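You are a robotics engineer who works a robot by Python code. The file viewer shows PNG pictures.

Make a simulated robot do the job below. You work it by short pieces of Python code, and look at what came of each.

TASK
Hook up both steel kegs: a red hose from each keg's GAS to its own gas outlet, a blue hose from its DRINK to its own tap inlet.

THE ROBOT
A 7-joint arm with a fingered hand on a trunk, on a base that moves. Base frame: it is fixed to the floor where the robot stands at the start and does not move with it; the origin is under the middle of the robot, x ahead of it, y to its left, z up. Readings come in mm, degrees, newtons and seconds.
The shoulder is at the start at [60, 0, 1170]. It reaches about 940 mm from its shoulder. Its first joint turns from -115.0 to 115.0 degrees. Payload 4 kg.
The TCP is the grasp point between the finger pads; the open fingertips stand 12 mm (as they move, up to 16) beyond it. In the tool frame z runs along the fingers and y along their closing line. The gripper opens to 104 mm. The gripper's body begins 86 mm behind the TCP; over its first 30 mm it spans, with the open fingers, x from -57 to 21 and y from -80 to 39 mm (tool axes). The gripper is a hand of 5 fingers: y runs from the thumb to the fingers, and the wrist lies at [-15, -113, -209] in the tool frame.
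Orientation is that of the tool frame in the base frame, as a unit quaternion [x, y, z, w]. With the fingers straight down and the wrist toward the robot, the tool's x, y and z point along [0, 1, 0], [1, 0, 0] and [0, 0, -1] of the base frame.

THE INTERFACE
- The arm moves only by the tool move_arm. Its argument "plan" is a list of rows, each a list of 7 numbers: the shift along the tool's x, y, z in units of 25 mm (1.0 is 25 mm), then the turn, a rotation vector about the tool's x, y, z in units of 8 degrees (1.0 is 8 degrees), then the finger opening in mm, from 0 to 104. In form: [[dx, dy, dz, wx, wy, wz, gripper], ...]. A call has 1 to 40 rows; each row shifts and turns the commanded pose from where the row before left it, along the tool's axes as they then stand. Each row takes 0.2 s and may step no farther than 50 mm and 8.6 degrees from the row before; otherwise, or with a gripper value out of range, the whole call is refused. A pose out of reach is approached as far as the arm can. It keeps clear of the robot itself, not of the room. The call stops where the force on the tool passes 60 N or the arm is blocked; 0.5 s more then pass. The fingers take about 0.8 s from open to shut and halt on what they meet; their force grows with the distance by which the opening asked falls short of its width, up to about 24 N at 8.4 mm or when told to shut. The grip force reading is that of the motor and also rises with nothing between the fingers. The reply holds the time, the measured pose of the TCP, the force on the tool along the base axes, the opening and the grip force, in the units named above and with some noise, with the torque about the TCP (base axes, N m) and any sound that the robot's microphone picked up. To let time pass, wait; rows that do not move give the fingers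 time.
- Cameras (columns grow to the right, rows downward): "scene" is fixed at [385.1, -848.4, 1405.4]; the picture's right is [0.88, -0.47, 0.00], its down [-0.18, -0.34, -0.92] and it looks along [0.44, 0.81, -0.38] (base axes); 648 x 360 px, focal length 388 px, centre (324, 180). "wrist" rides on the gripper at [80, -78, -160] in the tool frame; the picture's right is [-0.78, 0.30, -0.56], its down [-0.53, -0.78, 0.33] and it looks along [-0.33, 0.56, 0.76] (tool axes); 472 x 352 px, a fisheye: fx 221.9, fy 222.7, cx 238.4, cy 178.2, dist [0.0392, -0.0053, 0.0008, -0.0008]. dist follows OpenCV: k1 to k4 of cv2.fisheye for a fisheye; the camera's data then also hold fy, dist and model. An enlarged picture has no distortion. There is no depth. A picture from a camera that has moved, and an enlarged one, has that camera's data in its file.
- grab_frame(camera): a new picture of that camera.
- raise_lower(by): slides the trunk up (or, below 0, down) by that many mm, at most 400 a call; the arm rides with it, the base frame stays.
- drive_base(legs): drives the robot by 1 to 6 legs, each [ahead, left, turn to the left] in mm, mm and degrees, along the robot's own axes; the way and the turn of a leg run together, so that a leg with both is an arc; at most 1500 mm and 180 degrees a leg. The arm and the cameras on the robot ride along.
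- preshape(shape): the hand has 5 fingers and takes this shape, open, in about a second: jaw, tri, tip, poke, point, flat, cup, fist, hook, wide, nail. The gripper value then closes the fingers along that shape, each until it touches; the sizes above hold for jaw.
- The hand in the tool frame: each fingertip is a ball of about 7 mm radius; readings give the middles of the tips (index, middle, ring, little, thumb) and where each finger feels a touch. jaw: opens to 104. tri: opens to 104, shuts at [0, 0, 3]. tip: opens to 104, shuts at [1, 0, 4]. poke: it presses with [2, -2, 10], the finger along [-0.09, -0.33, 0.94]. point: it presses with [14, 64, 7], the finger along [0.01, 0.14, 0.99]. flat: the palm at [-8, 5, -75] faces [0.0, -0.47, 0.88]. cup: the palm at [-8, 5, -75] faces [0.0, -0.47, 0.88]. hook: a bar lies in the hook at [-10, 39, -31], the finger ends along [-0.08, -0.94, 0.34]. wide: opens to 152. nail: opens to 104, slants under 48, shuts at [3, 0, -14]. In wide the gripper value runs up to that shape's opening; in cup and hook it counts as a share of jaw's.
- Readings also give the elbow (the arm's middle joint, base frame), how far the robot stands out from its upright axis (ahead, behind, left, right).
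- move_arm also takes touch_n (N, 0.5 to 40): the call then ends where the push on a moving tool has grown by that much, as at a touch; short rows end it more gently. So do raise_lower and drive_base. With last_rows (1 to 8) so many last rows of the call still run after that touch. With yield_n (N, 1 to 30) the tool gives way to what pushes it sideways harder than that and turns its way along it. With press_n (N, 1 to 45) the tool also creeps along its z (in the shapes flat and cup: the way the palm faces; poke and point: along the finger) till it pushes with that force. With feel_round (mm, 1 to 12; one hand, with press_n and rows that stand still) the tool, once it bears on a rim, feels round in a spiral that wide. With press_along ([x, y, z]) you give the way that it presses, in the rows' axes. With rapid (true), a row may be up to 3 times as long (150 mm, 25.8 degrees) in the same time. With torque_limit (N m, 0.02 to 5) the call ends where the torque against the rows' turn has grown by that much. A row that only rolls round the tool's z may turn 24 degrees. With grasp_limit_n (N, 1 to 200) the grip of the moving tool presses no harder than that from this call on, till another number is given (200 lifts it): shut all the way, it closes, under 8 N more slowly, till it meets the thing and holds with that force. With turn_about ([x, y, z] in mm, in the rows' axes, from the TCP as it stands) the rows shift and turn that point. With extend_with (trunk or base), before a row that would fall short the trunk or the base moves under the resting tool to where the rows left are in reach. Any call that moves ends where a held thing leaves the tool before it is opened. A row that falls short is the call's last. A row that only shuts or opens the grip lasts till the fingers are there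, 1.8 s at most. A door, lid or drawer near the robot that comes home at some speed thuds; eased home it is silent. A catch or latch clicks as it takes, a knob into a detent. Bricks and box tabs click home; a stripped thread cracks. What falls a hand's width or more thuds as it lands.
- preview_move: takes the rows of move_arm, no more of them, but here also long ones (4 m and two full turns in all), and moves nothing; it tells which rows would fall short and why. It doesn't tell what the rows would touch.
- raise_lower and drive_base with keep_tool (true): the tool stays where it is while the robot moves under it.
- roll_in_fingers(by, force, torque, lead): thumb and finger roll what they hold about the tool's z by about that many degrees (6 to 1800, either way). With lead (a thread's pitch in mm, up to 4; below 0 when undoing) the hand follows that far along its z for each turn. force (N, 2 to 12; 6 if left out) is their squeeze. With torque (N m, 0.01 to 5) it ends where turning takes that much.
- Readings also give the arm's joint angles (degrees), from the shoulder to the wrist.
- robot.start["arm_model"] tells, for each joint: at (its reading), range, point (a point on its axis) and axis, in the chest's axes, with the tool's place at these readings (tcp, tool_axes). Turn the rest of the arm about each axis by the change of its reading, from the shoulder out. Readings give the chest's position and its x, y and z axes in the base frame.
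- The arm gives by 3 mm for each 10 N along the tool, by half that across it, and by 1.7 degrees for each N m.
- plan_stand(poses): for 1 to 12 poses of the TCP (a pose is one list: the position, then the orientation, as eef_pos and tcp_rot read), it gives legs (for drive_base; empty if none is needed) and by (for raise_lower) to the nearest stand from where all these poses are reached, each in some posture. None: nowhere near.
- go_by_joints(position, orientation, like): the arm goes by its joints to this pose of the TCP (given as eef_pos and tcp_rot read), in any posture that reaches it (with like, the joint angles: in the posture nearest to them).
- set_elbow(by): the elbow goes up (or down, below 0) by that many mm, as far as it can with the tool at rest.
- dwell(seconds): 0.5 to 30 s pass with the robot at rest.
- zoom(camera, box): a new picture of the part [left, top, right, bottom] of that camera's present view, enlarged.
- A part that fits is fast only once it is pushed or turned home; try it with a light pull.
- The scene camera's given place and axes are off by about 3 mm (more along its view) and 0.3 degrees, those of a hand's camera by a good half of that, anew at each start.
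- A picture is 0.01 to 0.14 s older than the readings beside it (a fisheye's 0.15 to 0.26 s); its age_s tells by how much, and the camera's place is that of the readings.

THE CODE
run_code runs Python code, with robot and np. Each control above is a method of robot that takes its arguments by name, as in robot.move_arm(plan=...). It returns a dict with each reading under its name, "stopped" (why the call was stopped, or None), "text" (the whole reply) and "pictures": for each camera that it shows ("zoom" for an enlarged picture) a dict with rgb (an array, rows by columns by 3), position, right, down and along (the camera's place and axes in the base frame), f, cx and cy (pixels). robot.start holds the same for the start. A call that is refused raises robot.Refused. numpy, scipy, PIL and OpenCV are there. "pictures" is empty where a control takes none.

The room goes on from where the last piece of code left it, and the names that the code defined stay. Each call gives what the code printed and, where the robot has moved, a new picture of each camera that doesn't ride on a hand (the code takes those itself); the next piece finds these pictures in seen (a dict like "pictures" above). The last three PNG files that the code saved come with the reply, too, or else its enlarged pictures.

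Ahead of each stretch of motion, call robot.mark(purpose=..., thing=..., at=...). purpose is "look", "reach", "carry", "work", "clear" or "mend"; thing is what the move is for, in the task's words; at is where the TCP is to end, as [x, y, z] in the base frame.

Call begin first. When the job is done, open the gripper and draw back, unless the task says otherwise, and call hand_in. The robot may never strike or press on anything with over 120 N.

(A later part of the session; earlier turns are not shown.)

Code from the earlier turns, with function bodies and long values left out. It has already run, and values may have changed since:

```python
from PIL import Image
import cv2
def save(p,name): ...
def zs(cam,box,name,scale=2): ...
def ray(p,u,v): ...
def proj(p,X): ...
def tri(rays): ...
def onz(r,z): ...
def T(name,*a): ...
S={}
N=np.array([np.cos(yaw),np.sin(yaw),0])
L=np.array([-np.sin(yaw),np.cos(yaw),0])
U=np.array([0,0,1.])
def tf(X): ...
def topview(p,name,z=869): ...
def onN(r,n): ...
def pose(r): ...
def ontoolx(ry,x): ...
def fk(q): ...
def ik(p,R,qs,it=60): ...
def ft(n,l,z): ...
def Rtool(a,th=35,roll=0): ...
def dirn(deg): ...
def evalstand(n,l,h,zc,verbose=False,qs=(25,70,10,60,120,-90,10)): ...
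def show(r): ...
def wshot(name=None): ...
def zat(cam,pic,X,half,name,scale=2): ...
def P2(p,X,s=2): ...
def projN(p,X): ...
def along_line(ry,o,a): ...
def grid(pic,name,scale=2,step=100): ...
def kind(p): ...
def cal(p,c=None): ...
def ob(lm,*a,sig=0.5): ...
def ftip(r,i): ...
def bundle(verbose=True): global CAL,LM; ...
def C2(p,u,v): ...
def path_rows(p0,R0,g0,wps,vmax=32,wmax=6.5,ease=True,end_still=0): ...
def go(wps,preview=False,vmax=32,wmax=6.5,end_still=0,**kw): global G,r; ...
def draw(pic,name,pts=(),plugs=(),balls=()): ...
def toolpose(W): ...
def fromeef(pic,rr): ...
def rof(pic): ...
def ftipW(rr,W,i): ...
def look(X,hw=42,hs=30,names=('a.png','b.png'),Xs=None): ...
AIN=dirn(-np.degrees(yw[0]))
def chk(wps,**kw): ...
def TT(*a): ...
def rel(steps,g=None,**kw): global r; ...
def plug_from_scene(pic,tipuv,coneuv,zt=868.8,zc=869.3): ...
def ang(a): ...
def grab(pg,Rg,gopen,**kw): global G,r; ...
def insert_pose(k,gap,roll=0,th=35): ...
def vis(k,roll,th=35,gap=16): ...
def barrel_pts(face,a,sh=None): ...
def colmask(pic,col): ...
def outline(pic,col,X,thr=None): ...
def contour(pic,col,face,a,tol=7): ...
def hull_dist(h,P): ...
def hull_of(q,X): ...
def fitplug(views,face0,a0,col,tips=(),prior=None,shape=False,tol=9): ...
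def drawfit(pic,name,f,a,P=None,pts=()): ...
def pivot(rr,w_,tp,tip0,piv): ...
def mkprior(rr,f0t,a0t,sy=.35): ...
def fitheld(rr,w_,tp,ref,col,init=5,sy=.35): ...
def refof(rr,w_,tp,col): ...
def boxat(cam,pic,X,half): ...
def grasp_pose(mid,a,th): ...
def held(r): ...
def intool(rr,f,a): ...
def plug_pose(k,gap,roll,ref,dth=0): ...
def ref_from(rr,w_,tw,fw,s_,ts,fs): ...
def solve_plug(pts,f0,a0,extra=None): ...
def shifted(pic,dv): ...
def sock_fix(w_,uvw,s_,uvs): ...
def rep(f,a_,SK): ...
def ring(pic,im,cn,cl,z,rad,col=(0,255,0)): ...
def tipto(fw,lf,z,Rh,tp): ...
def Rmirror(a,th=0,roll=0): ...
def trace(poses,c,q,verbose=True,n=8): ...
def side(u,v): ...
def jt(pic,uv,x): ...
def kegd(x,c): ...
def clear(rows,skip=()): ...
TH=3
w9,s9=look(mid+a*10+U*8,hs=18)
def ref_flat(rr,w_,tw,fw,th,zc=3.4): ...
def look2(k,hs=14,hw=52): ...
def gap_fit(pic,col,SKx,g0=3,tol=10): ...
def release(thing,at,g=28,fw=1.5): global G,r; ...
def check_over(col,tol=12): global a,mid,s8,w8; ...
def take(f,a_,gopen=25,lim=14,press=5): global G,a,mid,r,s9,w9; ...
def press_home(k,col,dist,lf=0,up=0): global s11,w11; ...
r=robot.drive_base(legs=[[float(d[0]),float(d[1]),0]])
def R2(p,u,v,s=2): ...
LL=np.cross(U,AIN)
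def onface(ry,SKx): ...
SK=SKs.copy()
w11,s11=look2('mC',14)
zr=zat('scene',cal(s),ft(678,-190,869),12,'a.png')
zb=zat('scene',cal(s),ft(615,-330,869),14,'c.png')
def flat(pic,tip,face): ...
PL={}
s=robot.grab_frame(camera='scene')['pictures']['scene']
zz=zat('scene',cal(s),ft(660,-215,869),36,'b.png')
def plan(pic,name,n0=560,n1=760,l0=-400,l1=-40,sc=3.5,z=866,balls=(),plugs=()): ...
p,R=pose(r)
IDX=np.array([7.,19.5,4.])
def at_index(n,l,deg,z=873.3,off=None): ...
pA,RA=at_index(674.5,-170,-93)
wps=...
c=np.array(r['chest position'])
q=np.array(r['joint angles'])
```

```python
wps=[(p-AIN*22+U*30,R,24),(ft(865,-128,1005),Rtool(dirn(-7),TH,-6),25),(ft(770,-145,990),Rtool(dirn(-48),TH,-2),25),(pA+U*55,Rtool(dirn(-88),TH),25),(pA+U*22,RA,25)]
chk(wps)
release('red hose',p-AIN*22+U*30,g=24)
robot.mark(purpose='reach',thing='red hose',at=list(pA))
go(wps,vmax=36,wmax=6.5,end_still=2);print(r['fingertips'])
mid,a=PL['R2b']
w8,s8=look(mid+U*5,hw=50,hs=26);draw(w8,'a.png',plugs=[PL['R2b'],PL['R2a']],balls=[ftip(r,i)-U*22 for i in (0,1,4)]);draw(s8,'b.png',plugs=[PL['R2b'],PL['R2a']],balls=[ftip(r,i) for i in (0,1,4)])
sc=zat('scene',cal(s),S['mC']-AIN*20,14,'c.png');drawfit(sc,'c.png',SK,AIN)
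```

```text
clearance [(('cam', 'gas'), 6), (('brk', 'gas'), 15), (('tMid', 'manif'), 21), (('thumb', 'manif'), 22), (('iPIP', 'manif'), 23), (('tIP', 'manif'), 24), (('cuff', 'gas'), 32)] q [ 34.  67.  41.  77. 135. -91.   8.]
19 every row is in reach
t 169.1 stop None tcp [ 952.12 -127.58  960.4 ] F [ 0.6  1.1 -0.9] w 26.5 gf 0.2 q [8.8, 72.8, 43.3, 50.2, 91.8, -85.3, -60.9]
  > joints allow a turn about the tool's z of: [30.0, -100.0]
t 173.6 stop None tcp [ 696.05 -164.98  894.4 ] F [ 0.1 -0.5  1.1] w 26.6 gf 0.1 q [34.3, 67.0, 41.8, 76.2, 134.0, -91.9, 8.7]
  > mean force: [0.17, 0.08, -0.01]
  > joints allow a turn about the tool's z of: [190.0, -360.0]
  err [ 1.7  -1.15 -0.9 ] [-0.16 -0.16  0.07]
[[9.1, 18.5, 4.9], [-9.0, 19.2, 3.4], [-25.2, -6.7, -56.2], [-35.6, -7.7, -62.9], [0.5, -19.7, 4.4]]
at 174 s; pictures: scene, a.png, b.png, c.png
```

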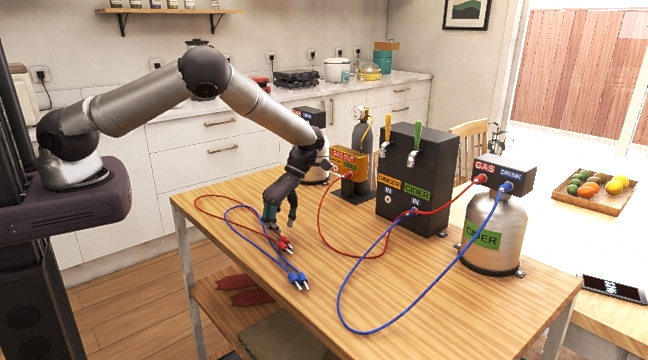

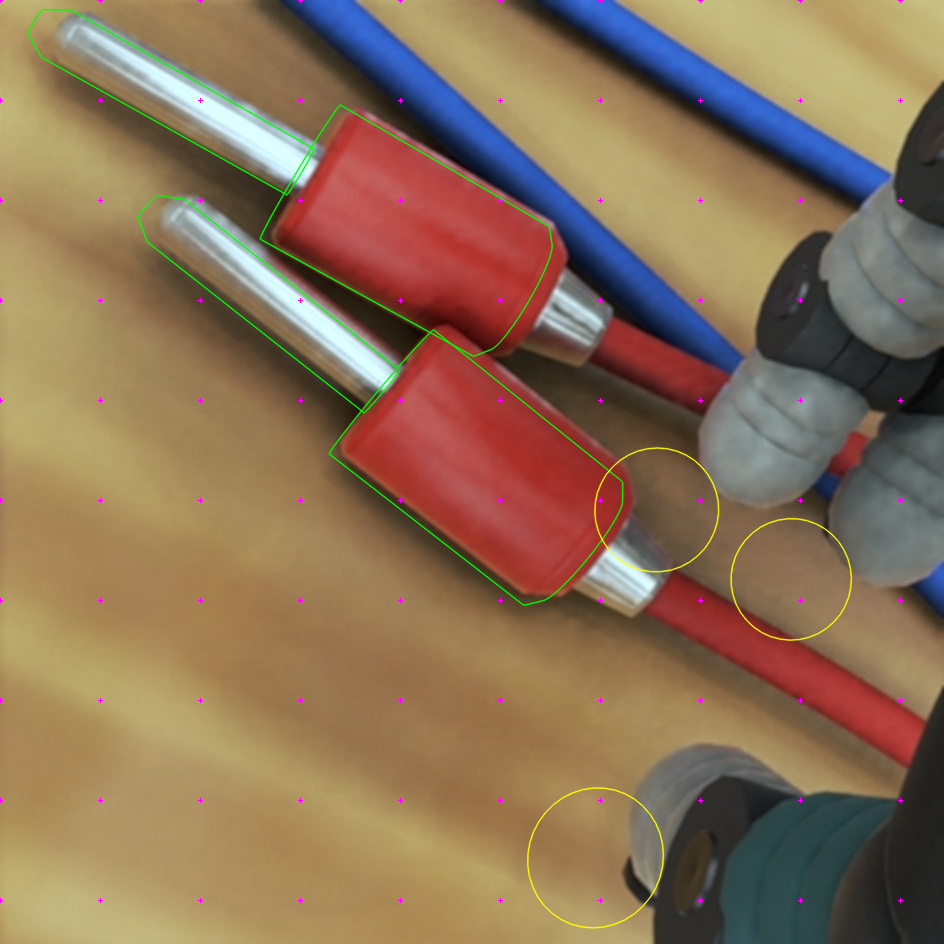

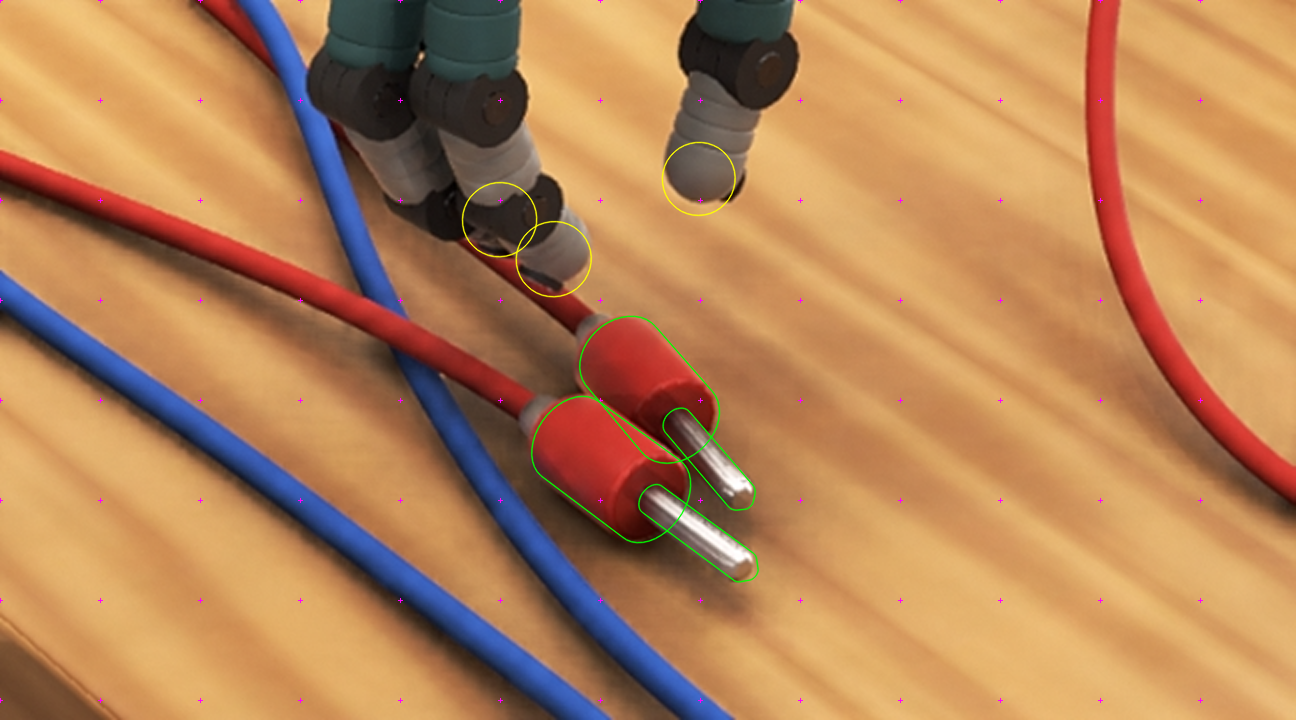

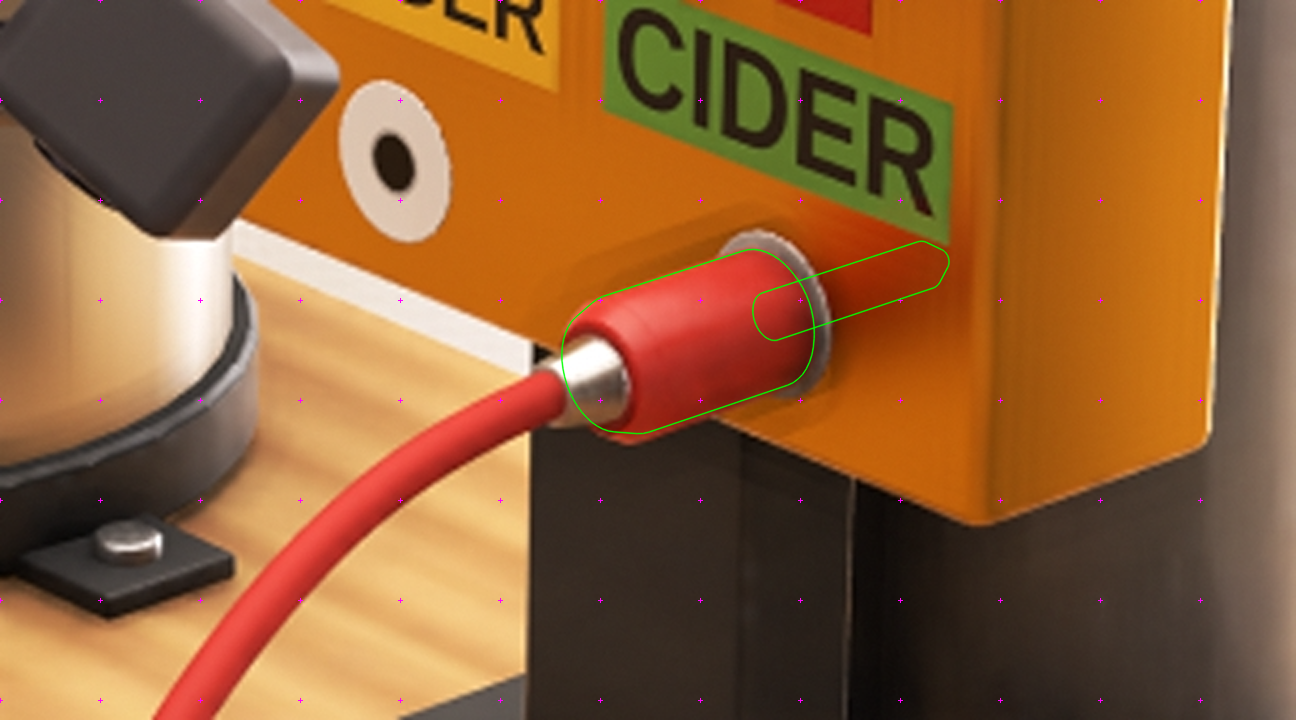

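```python
p,R=pose(r)
Xl=onz(C2(w8,699,490),869);print(tf(Xl),tf(ftip(r,0)))
dv=Xl-ftip(r,0);dv[2]=0
pl=p+dv;pl[2]=873.6
Rp=Rtool(dirn(-99),TH);off=np.array(r['fingertips'][0])
pp=Xl+N*18-Rp@off;pp[2]=873.6
robot.mark(purpose='work',thing='red hose',at=list(pp))
go([(pl+U*12,R,25),(pl,R,25),(pl+N*3,R,25),(pp,Rp,25)],vmax=8,end_still=2,touch_n=5)
w8,s8=look(mid+U*5+N*5,hw=50,hs=26);draw(w8,'a.png');draw(s8,'b.png',plugs=[PL['R2b'],PL['R2a']],balls=[ftip(r,i) for i in (0,1,4)])
```

```text
[ 672.97 -169.69  869.  ] [ 677.11 -173.39  889.97]
t 176.0 stop None tcp [ 708.17 -162.19  875.7 ] F [ 0.  -0.4  0.1] w 26.6 gf 0.1 q [32.7, 71.2, 41.0, 70.6, 136.1, -92.4, 11.9]
  > mean force: [-0.06, 0.31, 0.07]
  > joints allow a turn about the tool's z of: [180.0, -360.0]
  err [-2.54  1.17  2.1 ] [-0.08  0.1   0.22]
at 176 s; pictures: scene, a.png, b.png
```

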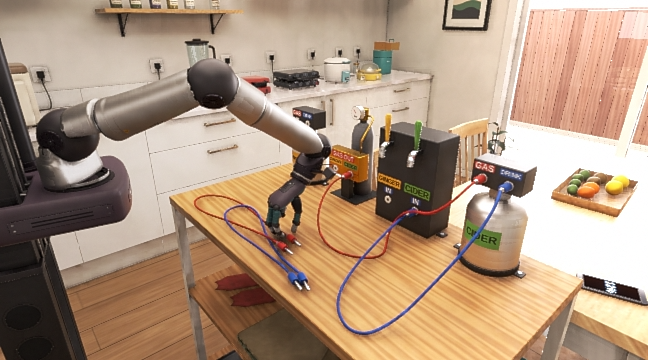

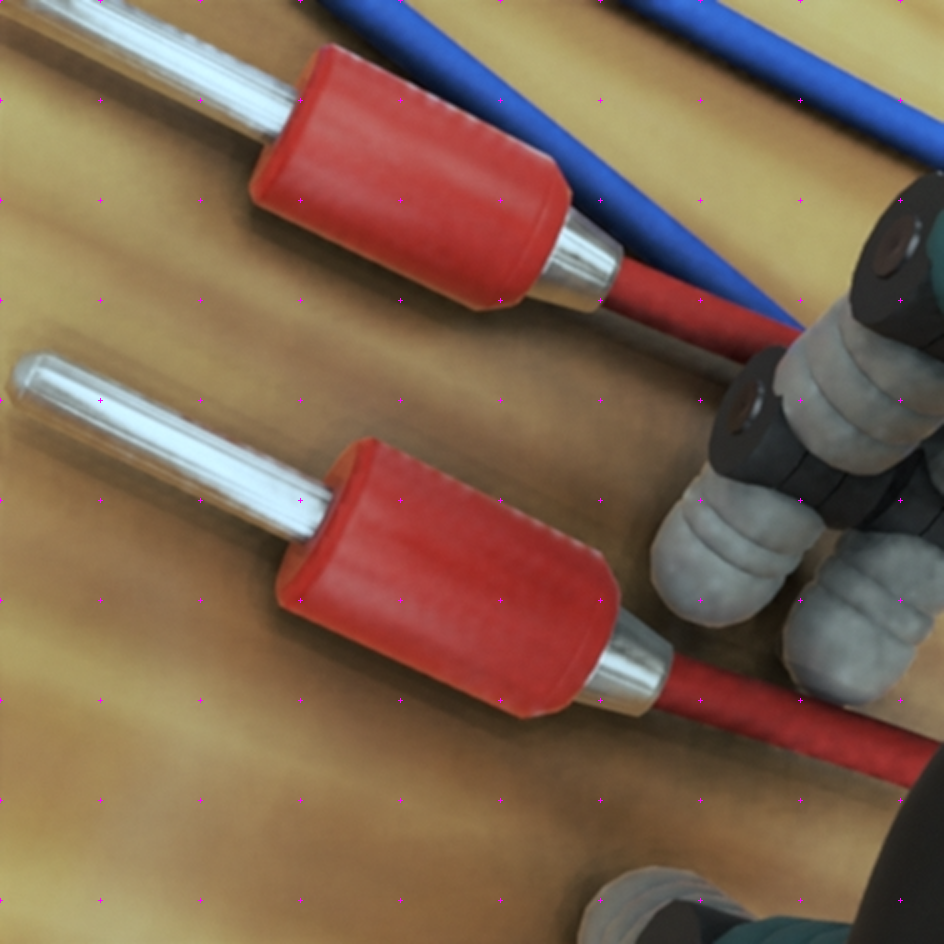

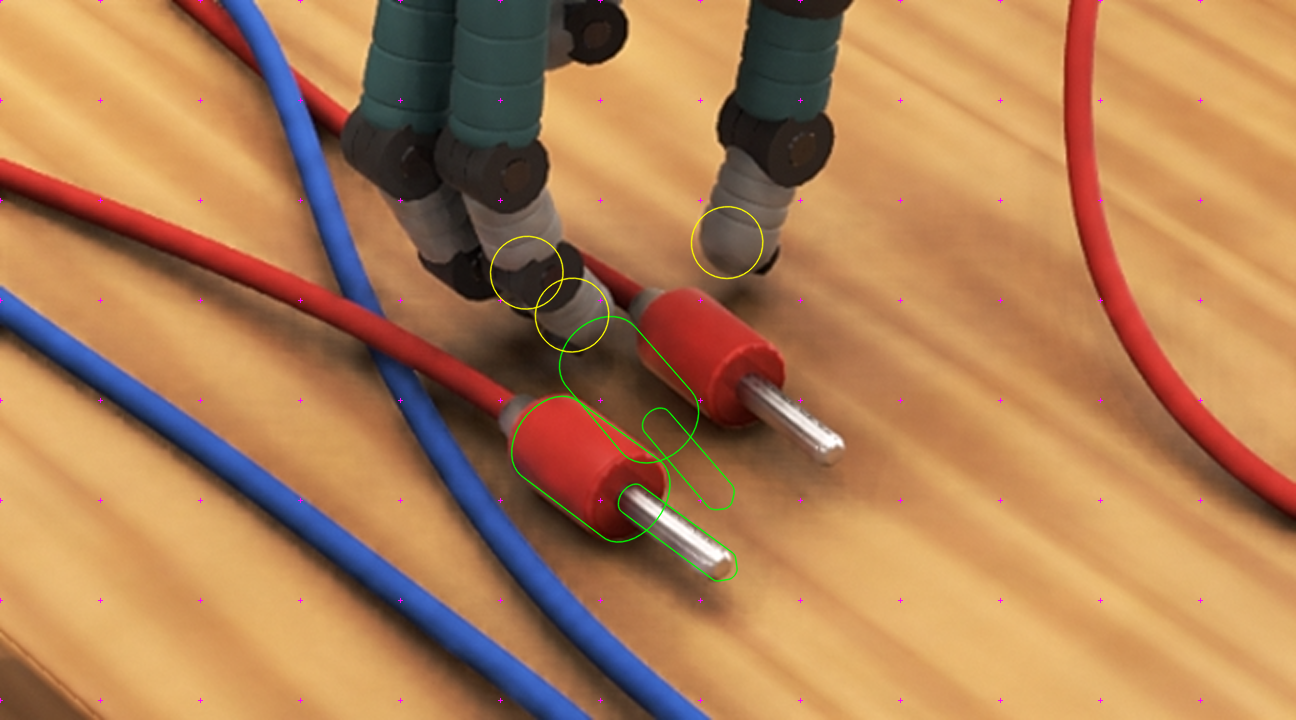

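```python
m0,a0=flat(w8,(43,381),(316,513))
f,a_,Ps=fitplug([w8],m0+a0*13.75,a0,'r',tips=[(w8,43,381)],prior=lambda f,a:np.tile([(f[2]-869.2)/1.,a[2]*57/1.],40),tol=7)
mid=f-a_*13.75;mid[2]=869;a=a_*[1,1,0];a/=np.linalg.norm(a);print(tf(mid),ang(a))
p,R=pose(r);pg,Rg=grasp_pose(mid,a,TH);pg2=pg.copy();pg2[2]=p[2]-.5
y=np.cross(a,U);print('shift',(pg2-p)@a,(pg2-p)@y)
robot.mark(purpose='reach',thing='red hose',at=list(pg))
go([(p+y*((pg2-p)@y)+a*6,Rg,28),(pg2,Rg,28)],vmax=8,end_still=2,touch_n=5)
f,a_=check_over('r',7)
```

```text
[ 698.51 -193.54  869.1 ] -94.4 27.0
[ 699.3  -192.44  869.  ] -94.39340605927329
shift 24.166455196828284 7.52424509196574
t 178.6 stop None tcp [ 701.   -184.35  873.3 ] F [-0.5 -0.5  0.1] w 29.2 gf 0.1 q [34.5, 70.8, 40.4, 71.2, 133.3, -91.9, 6.9]
  > mean force: [0.02, -0.1, -0.11]
  > joints allow a turn about the tool's z of: [190.0, -360.0]
  err [ 2.18  1.35 -1.9 ] [ 0.38  0.23 -0.5 ]
was [ 699.3  -192.44  869.  ] -94.4 now [ 700.04 -192.13  869.33] -94.1
at 179 s; pictures: scene, a.png, b.png
```

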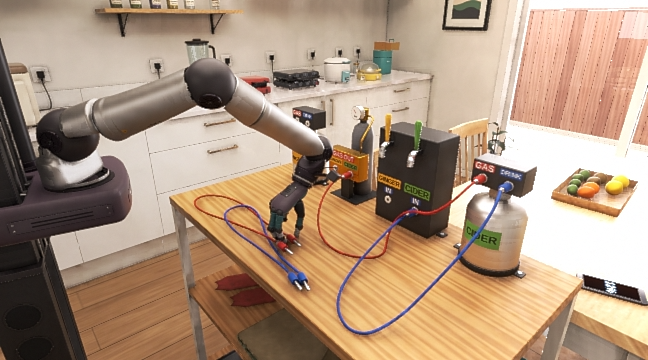

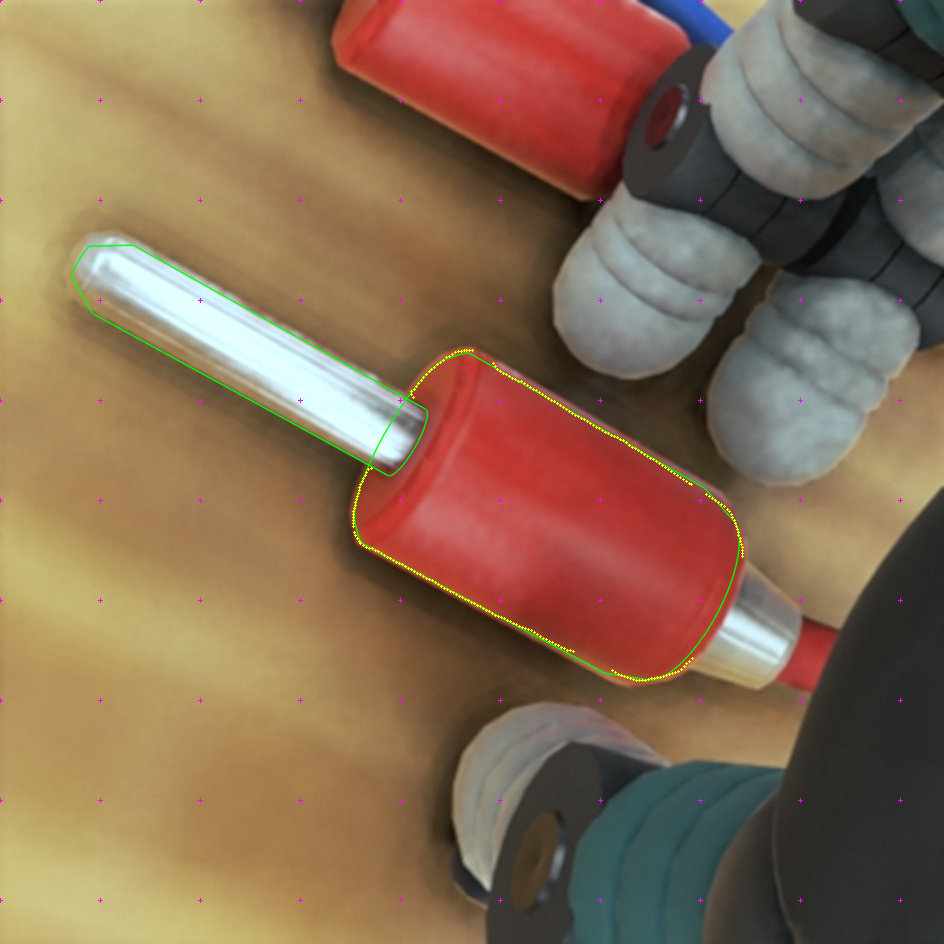

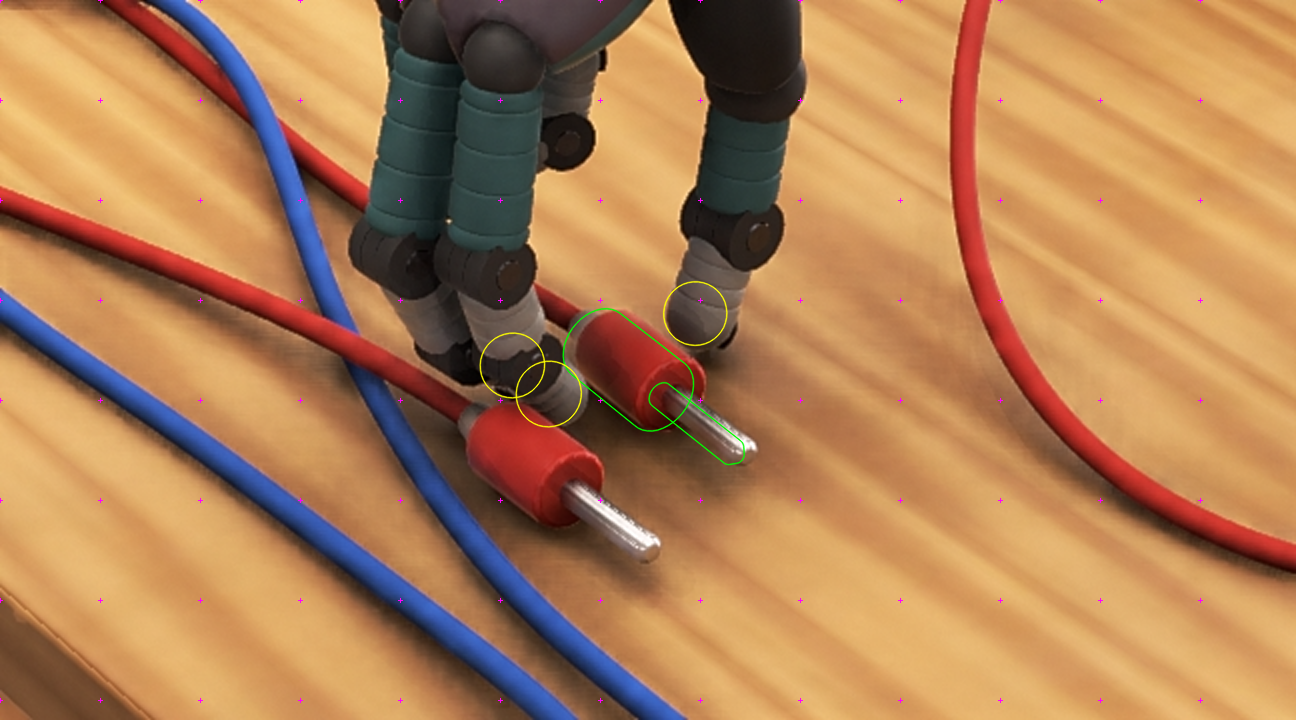

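```python
BACK=6.2
take(f,a_,gopen=28)
```

```text
t 179.7 stop stopped in row 1: the force on the tool changed by as much as was asked; the commanded pose now lies on the row's line, as far along as the tool got tcp [ 702.07 -185.52  872.1 ] F [ 0.9 -0.7  4. ] w 29.3 gf 0.1 q [34.5, 70.6, 40.3, 72.0, 132.7, -91.2, 6.7]
  > touch: [-, [-13.0, 17.8, 11.3], -, -, -]
  > joints allow a turn about the tool's z of: [190.0, -360.0]
  > stopped in row 1: the force on the tool changed by as much as was asked; the commanded pose now lies on the row's line, as far along as the tool got
  err [2.57 0.18 2.8 ] [ 0.02 -0.34  0.19]
t 181.7 stop None tcp [ 699.9  -186.05  871.5 ] F [-1.1 -0.2  5.1] w 14.2 gf 14.3 q [34.5, 70.8, 40.3, 71.6, 132.8, -91.4, 6.8]
  > mean force: [-0.79, -0.43, 4.97]
  > touch: [[6.7, 10.6, 5.6], [-8.9, 8.1, 5.2], -, -, [-0.3, -9.2, 3.3]]
  > joints allow a turn about the tool's z of: [190.0, -360.0]
t 182.6 stop None tcp [ 700.39 -185.24  879.2 ] F [-0.2 -0.4  0.7] w 13.2 gf 9.9 q [34.8, 69.9, 40.6, 72.1, 133.2, -91.8, 6.8]
  > touch: [[8.7, 7.6, 2.5], [-6.8, 7.0, 3.2], -, -, [0.3, -8.8, 3.2]]
  > joints allow a turn about the tool's z of: [190.0, -360.0]
[[8.2, 12.9, 3.7], [-8.7, 10.9, 3.0], [-25.0, -4.1, -66.3], [-36.7, -5.1, -71.0], [-1.0, -15.0, 3.6]]
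at 183 s; pictures: scene, a.png, b.png
```

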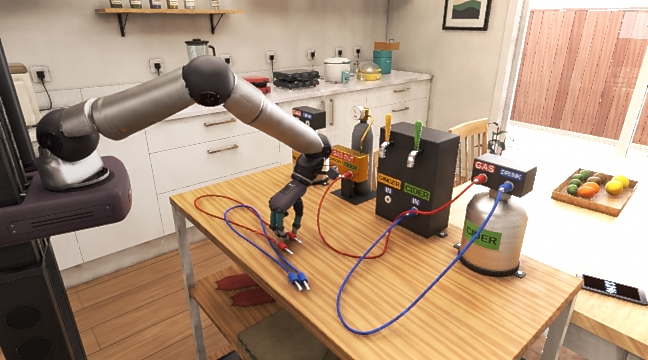

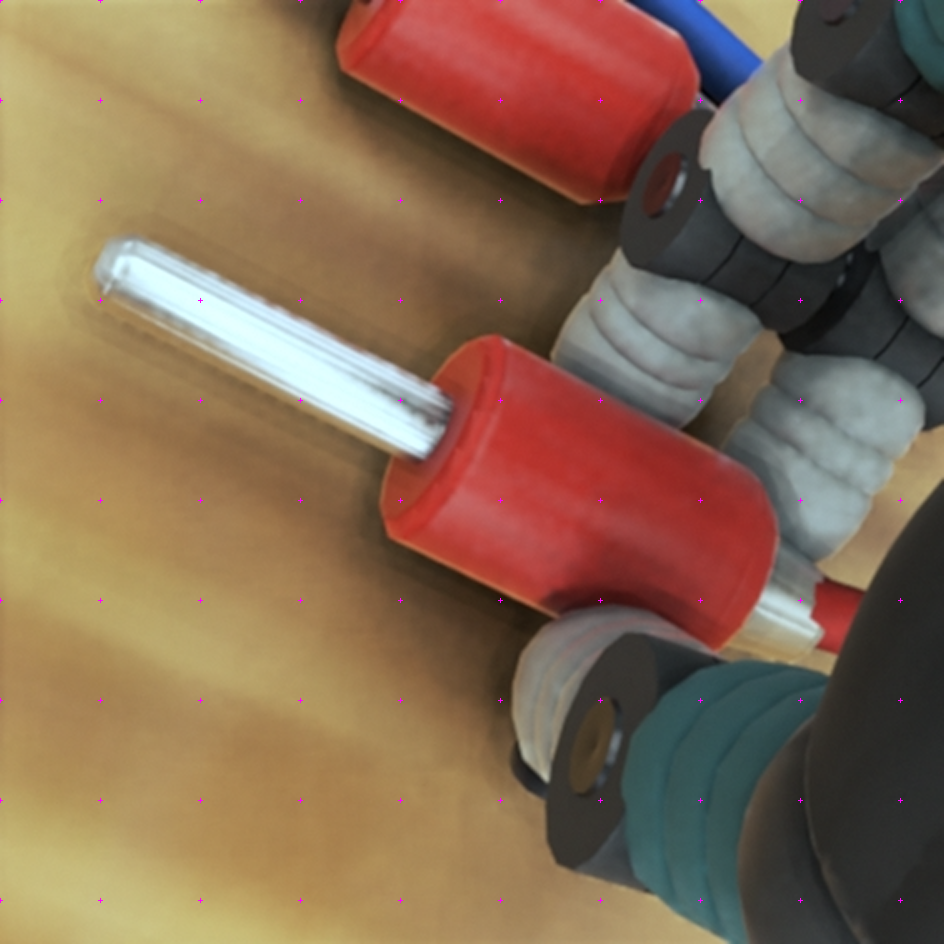

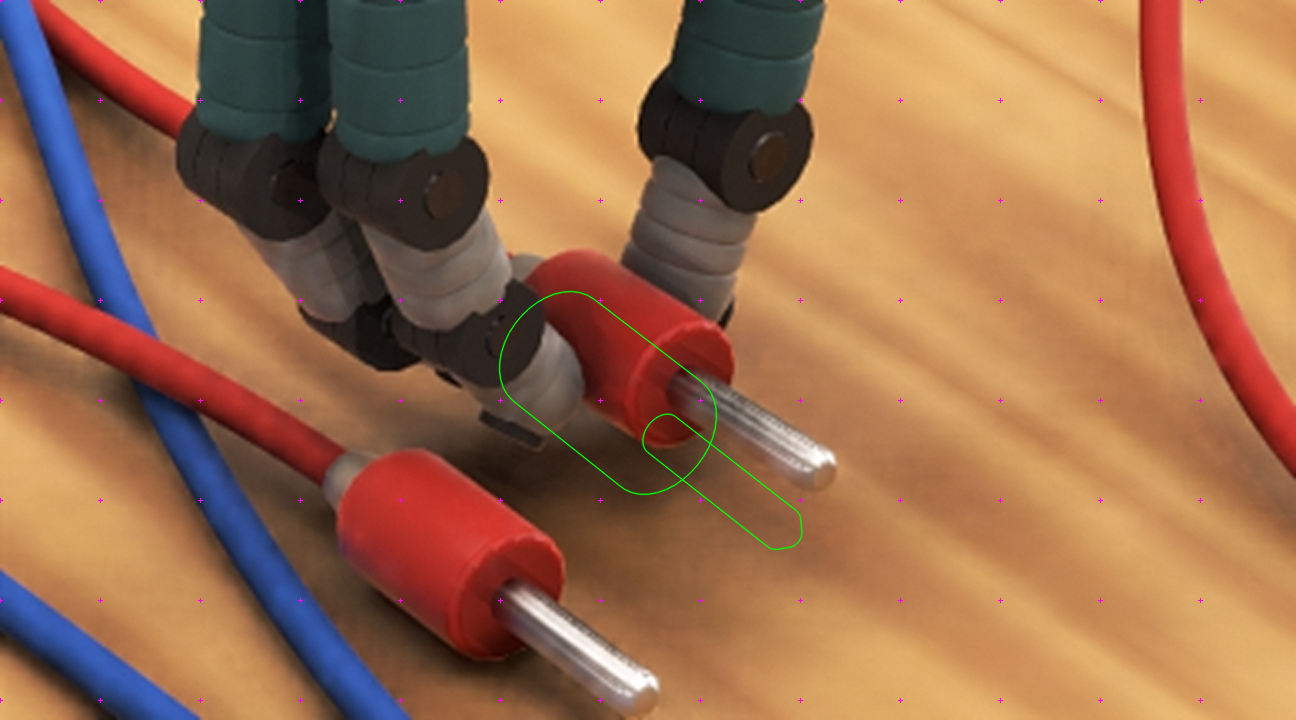

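```python
p,R=pose(r)
ref=ref_flat(r,w9,(127,274),(432,427),TH)
f,a_=solve_plug([(w9,127,274,26.5,2),(w9,432,427,0,3),(s9,810,466,26.5,3),(s9,686,392,0,3)],p+R@ref[0],R@ref[1]);print(R.T@(f-p),R.T@a_)
drawfit(w9,'a.png',f,a_);drawfit(s9,'b.png',f,a_)
ref2=(R.T@(f-p),R.T@a_)
pi,Ri=plug_pose('gG',15,0,ref2,0)
wps=[(ft(725,-178,895),Rtool(dirn(-85),TH),0),(ft(770,-145,935),Rtool(dirn(-66),TH),0),(ft(830,-55,1015),Rtool(dirn(-36),TH),0),(ft(875,75,1070),Rtool(dirn(-9),TH),0),(pi-AIN*8,Ri,0),(pi,Ri,0)]
chk(wps+[(pi+AIN*46,Ri,0)])
```

```text
tip [48.36 -1.27  5.93] face [21.47  0.21  4.53] len 27.0
resid [-1.8  0.6 -3.   0.7 -4.7 -2.  -4.4 -2.6]
[22.56 -1.03  3.1 ] [ 1.   -0.06  0.01]
clearance [(('iPIP', 'gHead'), 8), (('tIP', 'gHead'), 10), (('tMid', 'gHead'), 10), (('thumb', 'gHead'), 24), (('knuck', 'gHead'), 26), (('tIP', 'table'), 31), (('palm', 'gHead'), 33)] q [ -22.   72.   40.   21.  109. -107.  -68.]
20 every row is in reach
at 183 s; pictures: scene, a.png, b.png
```

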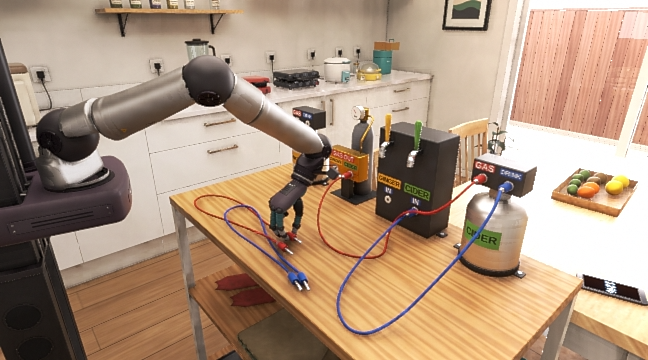

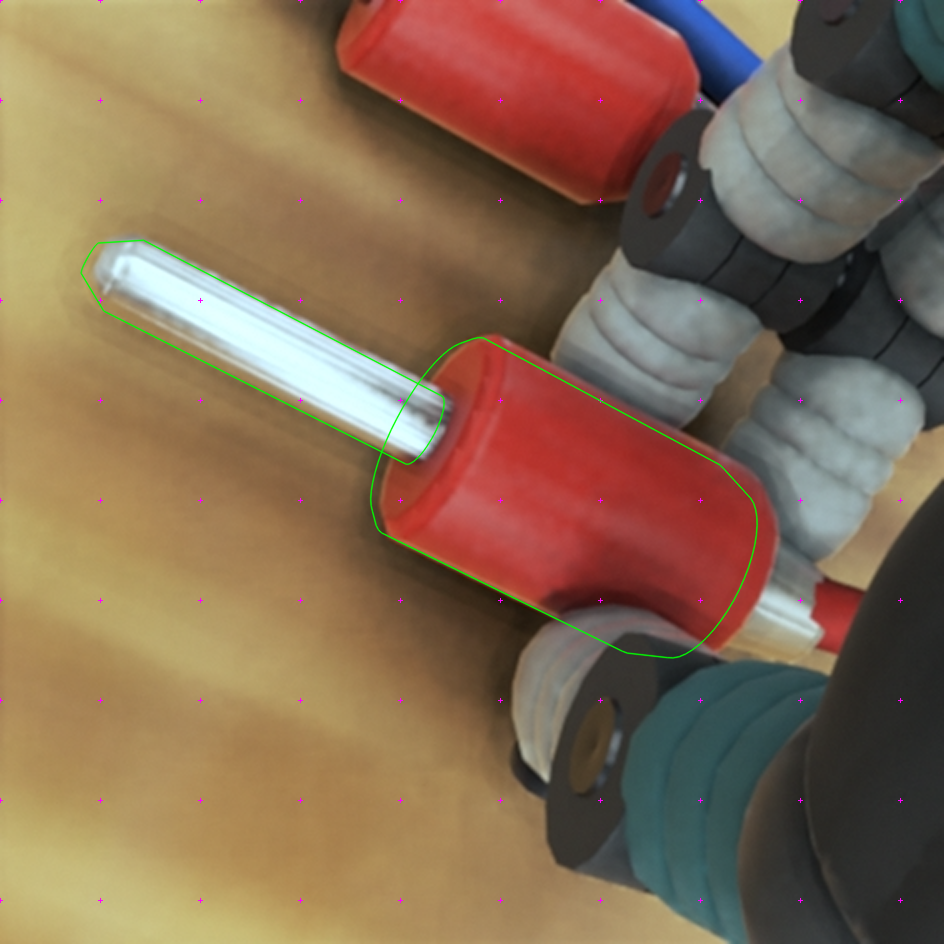

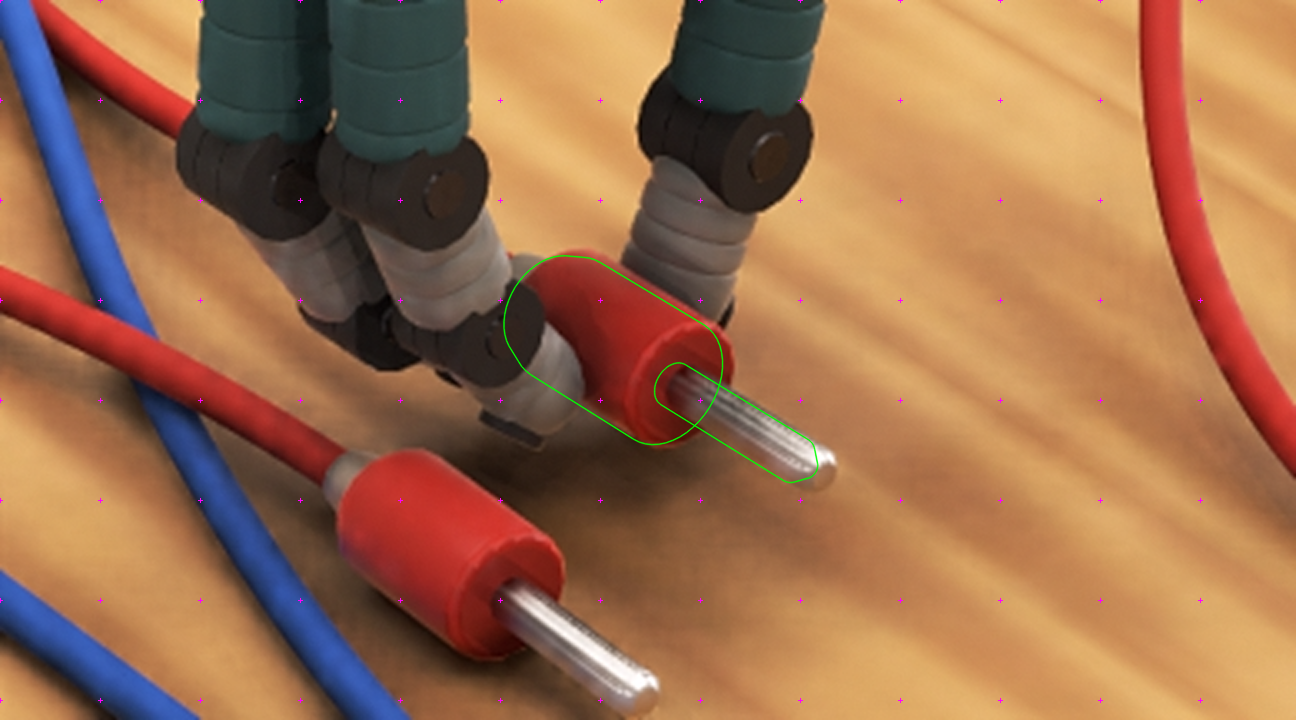

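```python
ref=(np.array([22.,-.7,3.4]),np.array([1,-.055,.025])/np.linalg.norm([1,-.055,.025]))
c=np.array(r['chest position']);q=np.array(r['joint angles'])
for roll in (0,8):
    pi,Ri=plug_pose('gG',15,roll,ref,0)
    wps=[(ft(725,-178,895),Rtool(dirn(-85),TH),0),(ft(770,-145,935),Rtool(dirn(-66),TH),0),(ft(830,-55,1015),Rtool(dirn(-36),TH),0),(ft(875,75,1070),Rtool(dirn(-9),TH,roll*.7),0),(pi-AIN*8,Ri,0),(pi,Ri,0)]
    for ex in (56,66): chk(wps+[(pi+AIN*ex,Ri,0)])
    for dz in (0,80):
        print('dz',dz);qq=trace([(str(i),w[0],w[1]) for i,w in enumerate(wps)],c+U*dz,q,verbose=False);trace([('in',pi+AIN*44,Ri),('push',pi+AIN*56,Ri)],c+U*dz,qq)
print([j['range'] for j in robot.start['arm_model']['joints']] if 'joints' in robot.start['arm_model'] else robot.start['arm_model'])
```

```text
clearance [(('iPIP', 'gHead'), -3), (('tIP', 'gHead'), 0), (('tMid', 'gHead'), 4), (('knuck', 'gHead'), 16), (('thumb', 'gHead'), 20), (('palm', 'gHead'), 29), (('tIP', 'table'), 31)] q [ -24.   74.   39.   16.  107. -107.  -71.]
20 every row is in reach
clearance [(('iPIP', 'gHead'), -10), (('tIP', 'gHead'), -6), (('tMid', 'gHead'), 1), (('knuck', 'gHead'), 6), (('thumb', 'gHead'), 19), (('palm', 'gHead'), 26), (('tIP', 'table'), 31)] q [ -29.   81.   38.    2.  105. -109.  -80.]
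21 every row is in reach
dz 0
in [ -22.   69.   35.   26.  113. -105.  -66.] 0.0 0.0 elbow [ 627.  114. 1292.] wrist [ 947.  255. 1288.]
push [ -24.   74.   39.   16.  108. -107.  -71.] 0.0 0.0 elbow [ 634.  129. 1265.] wrist [ 959.  255. 1288.]
dz 80
in [-20.  74.  38.  32. 111. -98. -59.] 0.0 0.0 elbow [ 638.  103. 1346.] wrist [ 947.  255. 1288.]
push [ -21.   77.   40.   24.  108. -100.  -63.] 0.0 0.0 elbow [ 641.  113. 1325.] wrist [ 959.  255. 1288.]
clearance [(('iPIP', 'gHead'), -3), (('tIP', 'gHead'), 0), (('tMid', 'gHead'), 3), (('knuck', 'gHead'), 16), (('thumb', 'gHead'), 22), (('palm', 'gHead'), 30), (('tIP', 'table'), 31)] q [ -19.   71.   46.   21.  110. -104.  -69.]
20 every row is in reach
clearance [(('iPIP', 'gHead'), -10), (('tIP', 'gHead'), -9), (('tMid', 'gHead'), 0), (('knuck', 'gHead'), 6), (('thumb', 'gHead'), 21), (('palm', 'gHead'), 26), (('tIP', 'table'), 31)] q [ -23.   75.   44.   10.  108. -106.  -74.]
21 every row is in reach
dz 0
in [ -16.   68.   44.   30.  113. -102.  -65.] 0.0 0.0 elbow [ 627.   83. 1301.] wrist [ 947.  224. 1302.]
push [ -19.   71.   46.   21.  109. -104.  -69.] 0.0 0.0 elbow [ 634.   97. 1280.] wrist [ 959.  224. 1302.]
dz 80
in [-14.  73.  46.  36. 111. -96. -58.] 0.0 0.0 elbow [ 638.   69. 1353.] wrist [ 947.  224. 1302.]
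push [-16.  75.  48.  30. 108. -97. -62.] 0.0 0.0 elbow [ 642.   80. 1337.] wrist [ 959.  224. 1302.]
{'at': [14.14, -1.68, -20.36, 103.62, 26.03, 49.27, -46.75], 'range': [[-112.0, 112.0], [-18.0, 155.0], [-147.0, 147.0], [2.0, 152.0], [-164.0, 164.0], [-115.0, 115.0], [-172.0, 172.0]], 'point': [[59.3, -0.2, -99.8], [59.2, -0.3, 0.2], [56.2, 0.5, 105.1], [49.1, 2.2, 350.0], [139.5, -59.7, 326.7], [331.7, -191.0, 277.1], [373.8, -191.0, 221.2]], 'axis': [[0.0006, 0.0002, -1.0], [0.2443, 0.9697, 0.0004], [-0.0291, 0.0069, 0.9996], [0.5662, 0.8242, 0.0107], [0.8074, -0.552, -0.2083], [0.5815, 0.685, 0.4388], [0.6022, 0.0002, -0.7983]], 'slides': [False, False, False, False, False, False, False], 'tcp': [445.2, -176.0, 67.9], 'tool_axes': [[0.0, 1.0, 0.0002], [1.0, 0.0, 0.0005], [0.0005, 0.0002, -1.0]]}
at 183 s; pictures: scene
```

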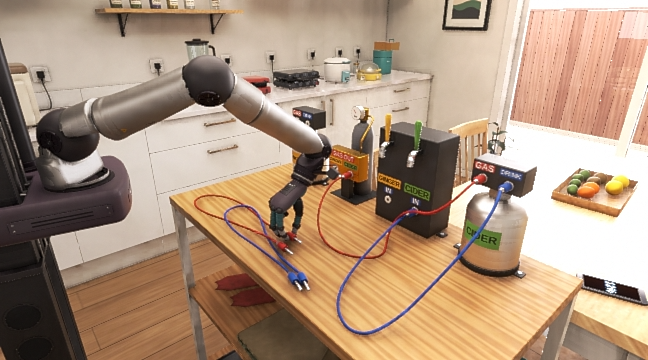

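```python
roll=9
pi,Ri=plug_pose('gG',15,roll,ref,0);pi=pi-U*1.
wps=[(ft(725,-178,895),Rtool(dirn(-85),TH),0),(ft(770,-145,935),Rtool(dirn(-66),TH),0),(ft(830,-55,1015),Rtool(dirn(-36),TH,3),0),(ft(875,75,1070),Rtool(dirn(-9),TH,roll*.7),0),(pi-AIN*8,Ri,0),(pi,Ri,0)]
robot.mark(purpose='carry',thing='red hose',at=list(pi+AIN*44))
go(wps,vmax=32,wmax=6,end_still=2);print(r['fingertips'])
SK=S['gG'];w10,s10=look2('gG',12);draw(w10,'a.png',pts=[SK]);draw(s10,'b.png',pts=[SK])
```

```text
t 187.8 stop None tcp [ 916.16  139.86 1077.8 ] F [ 0.2 -0.4 -0.2] w 13.1 gf 9.6 q [-6.0, 61.4, 54.9, 51.2, 110.6, -100.9, -53.6]
  > mean force: [0.21, -0.16, -0.02]
  > touch: [[8.0, 8.4, 3.6], [-7.0, 6.9, 2.5], -, -, [0.1, -8.3, 3.3]]
  > joints allow a turn about the tool's z of: [30.0, -120.0]
  err [ 0.23 -0.45 -0.05] [-0.32  0.08  0.2 ]
[[8.2, 12.9, 3.7], [-8.7, 10.9, 3.0], [-24.6, -4.7, -66.4], [-36.7, -5.1, -71.0], [-1.0, -15.0, 3.6]]
at 188 s; pictures: scene, a.png, b.png
```

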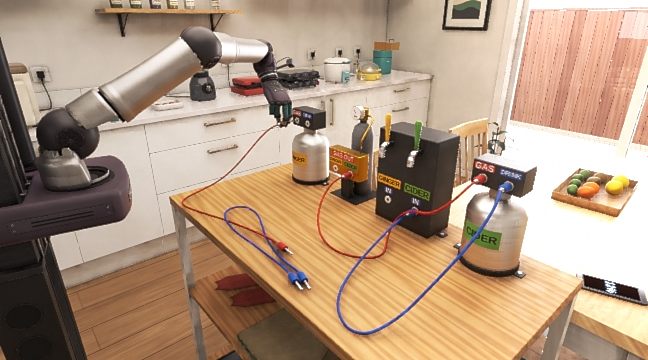

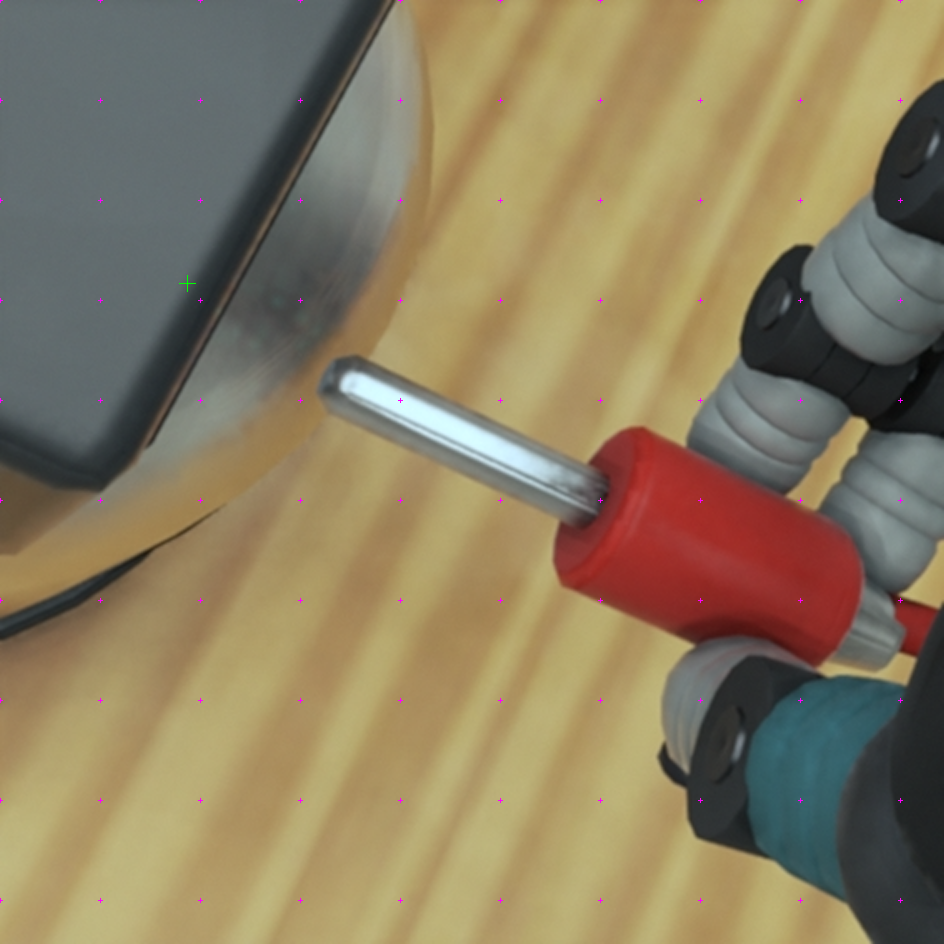

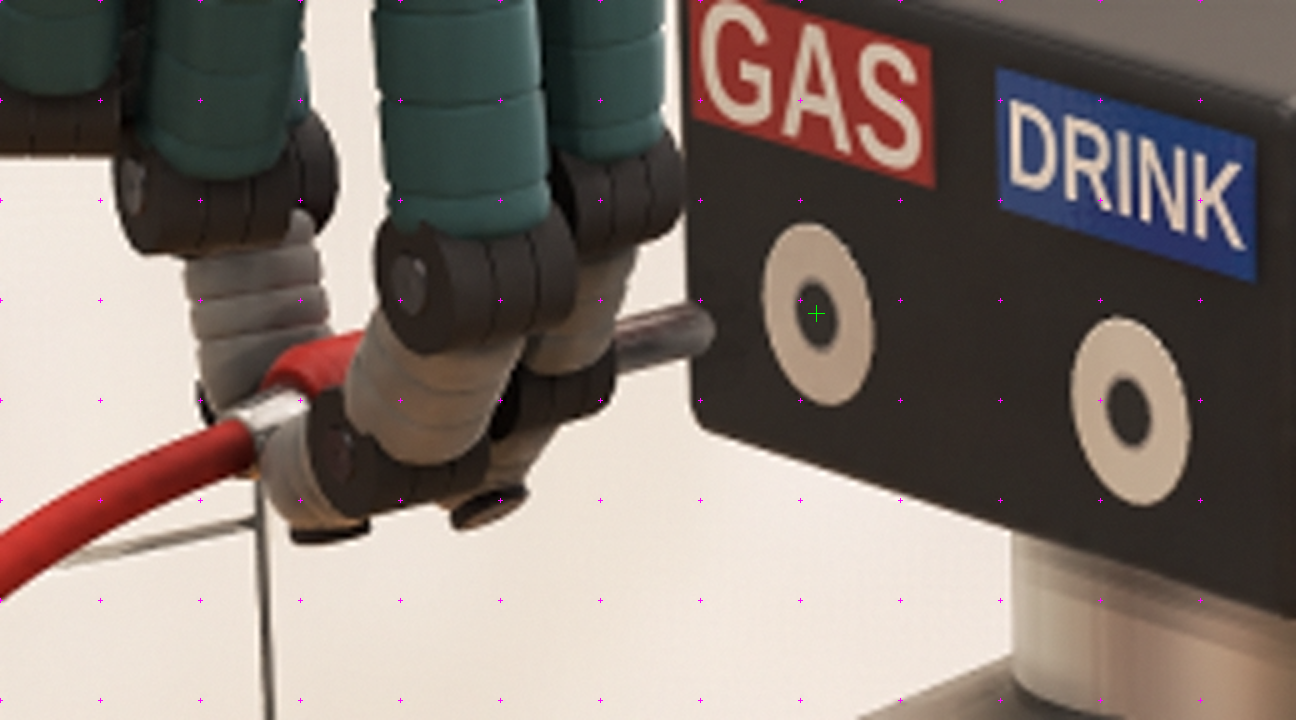

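```python
p,R=pose(r)
SK=onface(C2(s10,817,316),S['gG']);print(tf(SK))
f,a_=solve_plug([(w10,347,385,26.5,2),(w10,592,496,0,3),(s10,692,328,26.5,4),(s10,240,446,-37,6)],p+R@ref[0],R@ref[1]);d0=rep(f,a_,SK)
print('in tool',R.T@(f-p),R.T@a_)
for uv in [(395,1),(270,225),(152,440)]:
    X=onz(C2(w10,*uv),1115);print('edge fwd',(X-SK)@AIN,tf(X))
for uv in [(1,443),(60,475)]: print('left edge',(onz(C2(w10,*uv),1114.5)-SK)@LL)
for dn in (1,0,-1):
    X=onface(C2(s10,692,328),SK+AIN*(d0[0]+dn));print(dn,(X-SK)@LL,(X-SK)[2])
drawfit(w10,'a.png',f,a_);drawfit(s10,'b.png',f,a_,pts=[f-a_*37,SK])
```

```text
[ 982.5   139.24 1075.64]
resid [ 0.6 -0.3 -1.5 -0.5 -1.7  0.1  0.3 -0.5]
ball centre from socket (fwd,left,up) [-17.31   1.89   0.93] pitch 1.9 yaw 3.2
in tool [22.49 -1.47  2.67] [ 0.99 -0.11 -0.  ]
edge fwd -0.724772716492784 [ 981.57  122.43 1115.  ]
edge fwd -0.6797217494905615 [ 981.87  143.48 1115.  ]
edge fwd -0.7581032831151645 [ 982.01  161.38 1115.  ]
left edge 26.621084388778065
left edge 26.87638076426881
1 1.9620741902148613 0.8225035754096552
0 0.5746511805309885 1.2496985939631031
-1 -0.8127718291535039 1.6768936125167784
at 188 s; pictures: a.png, b.png
```

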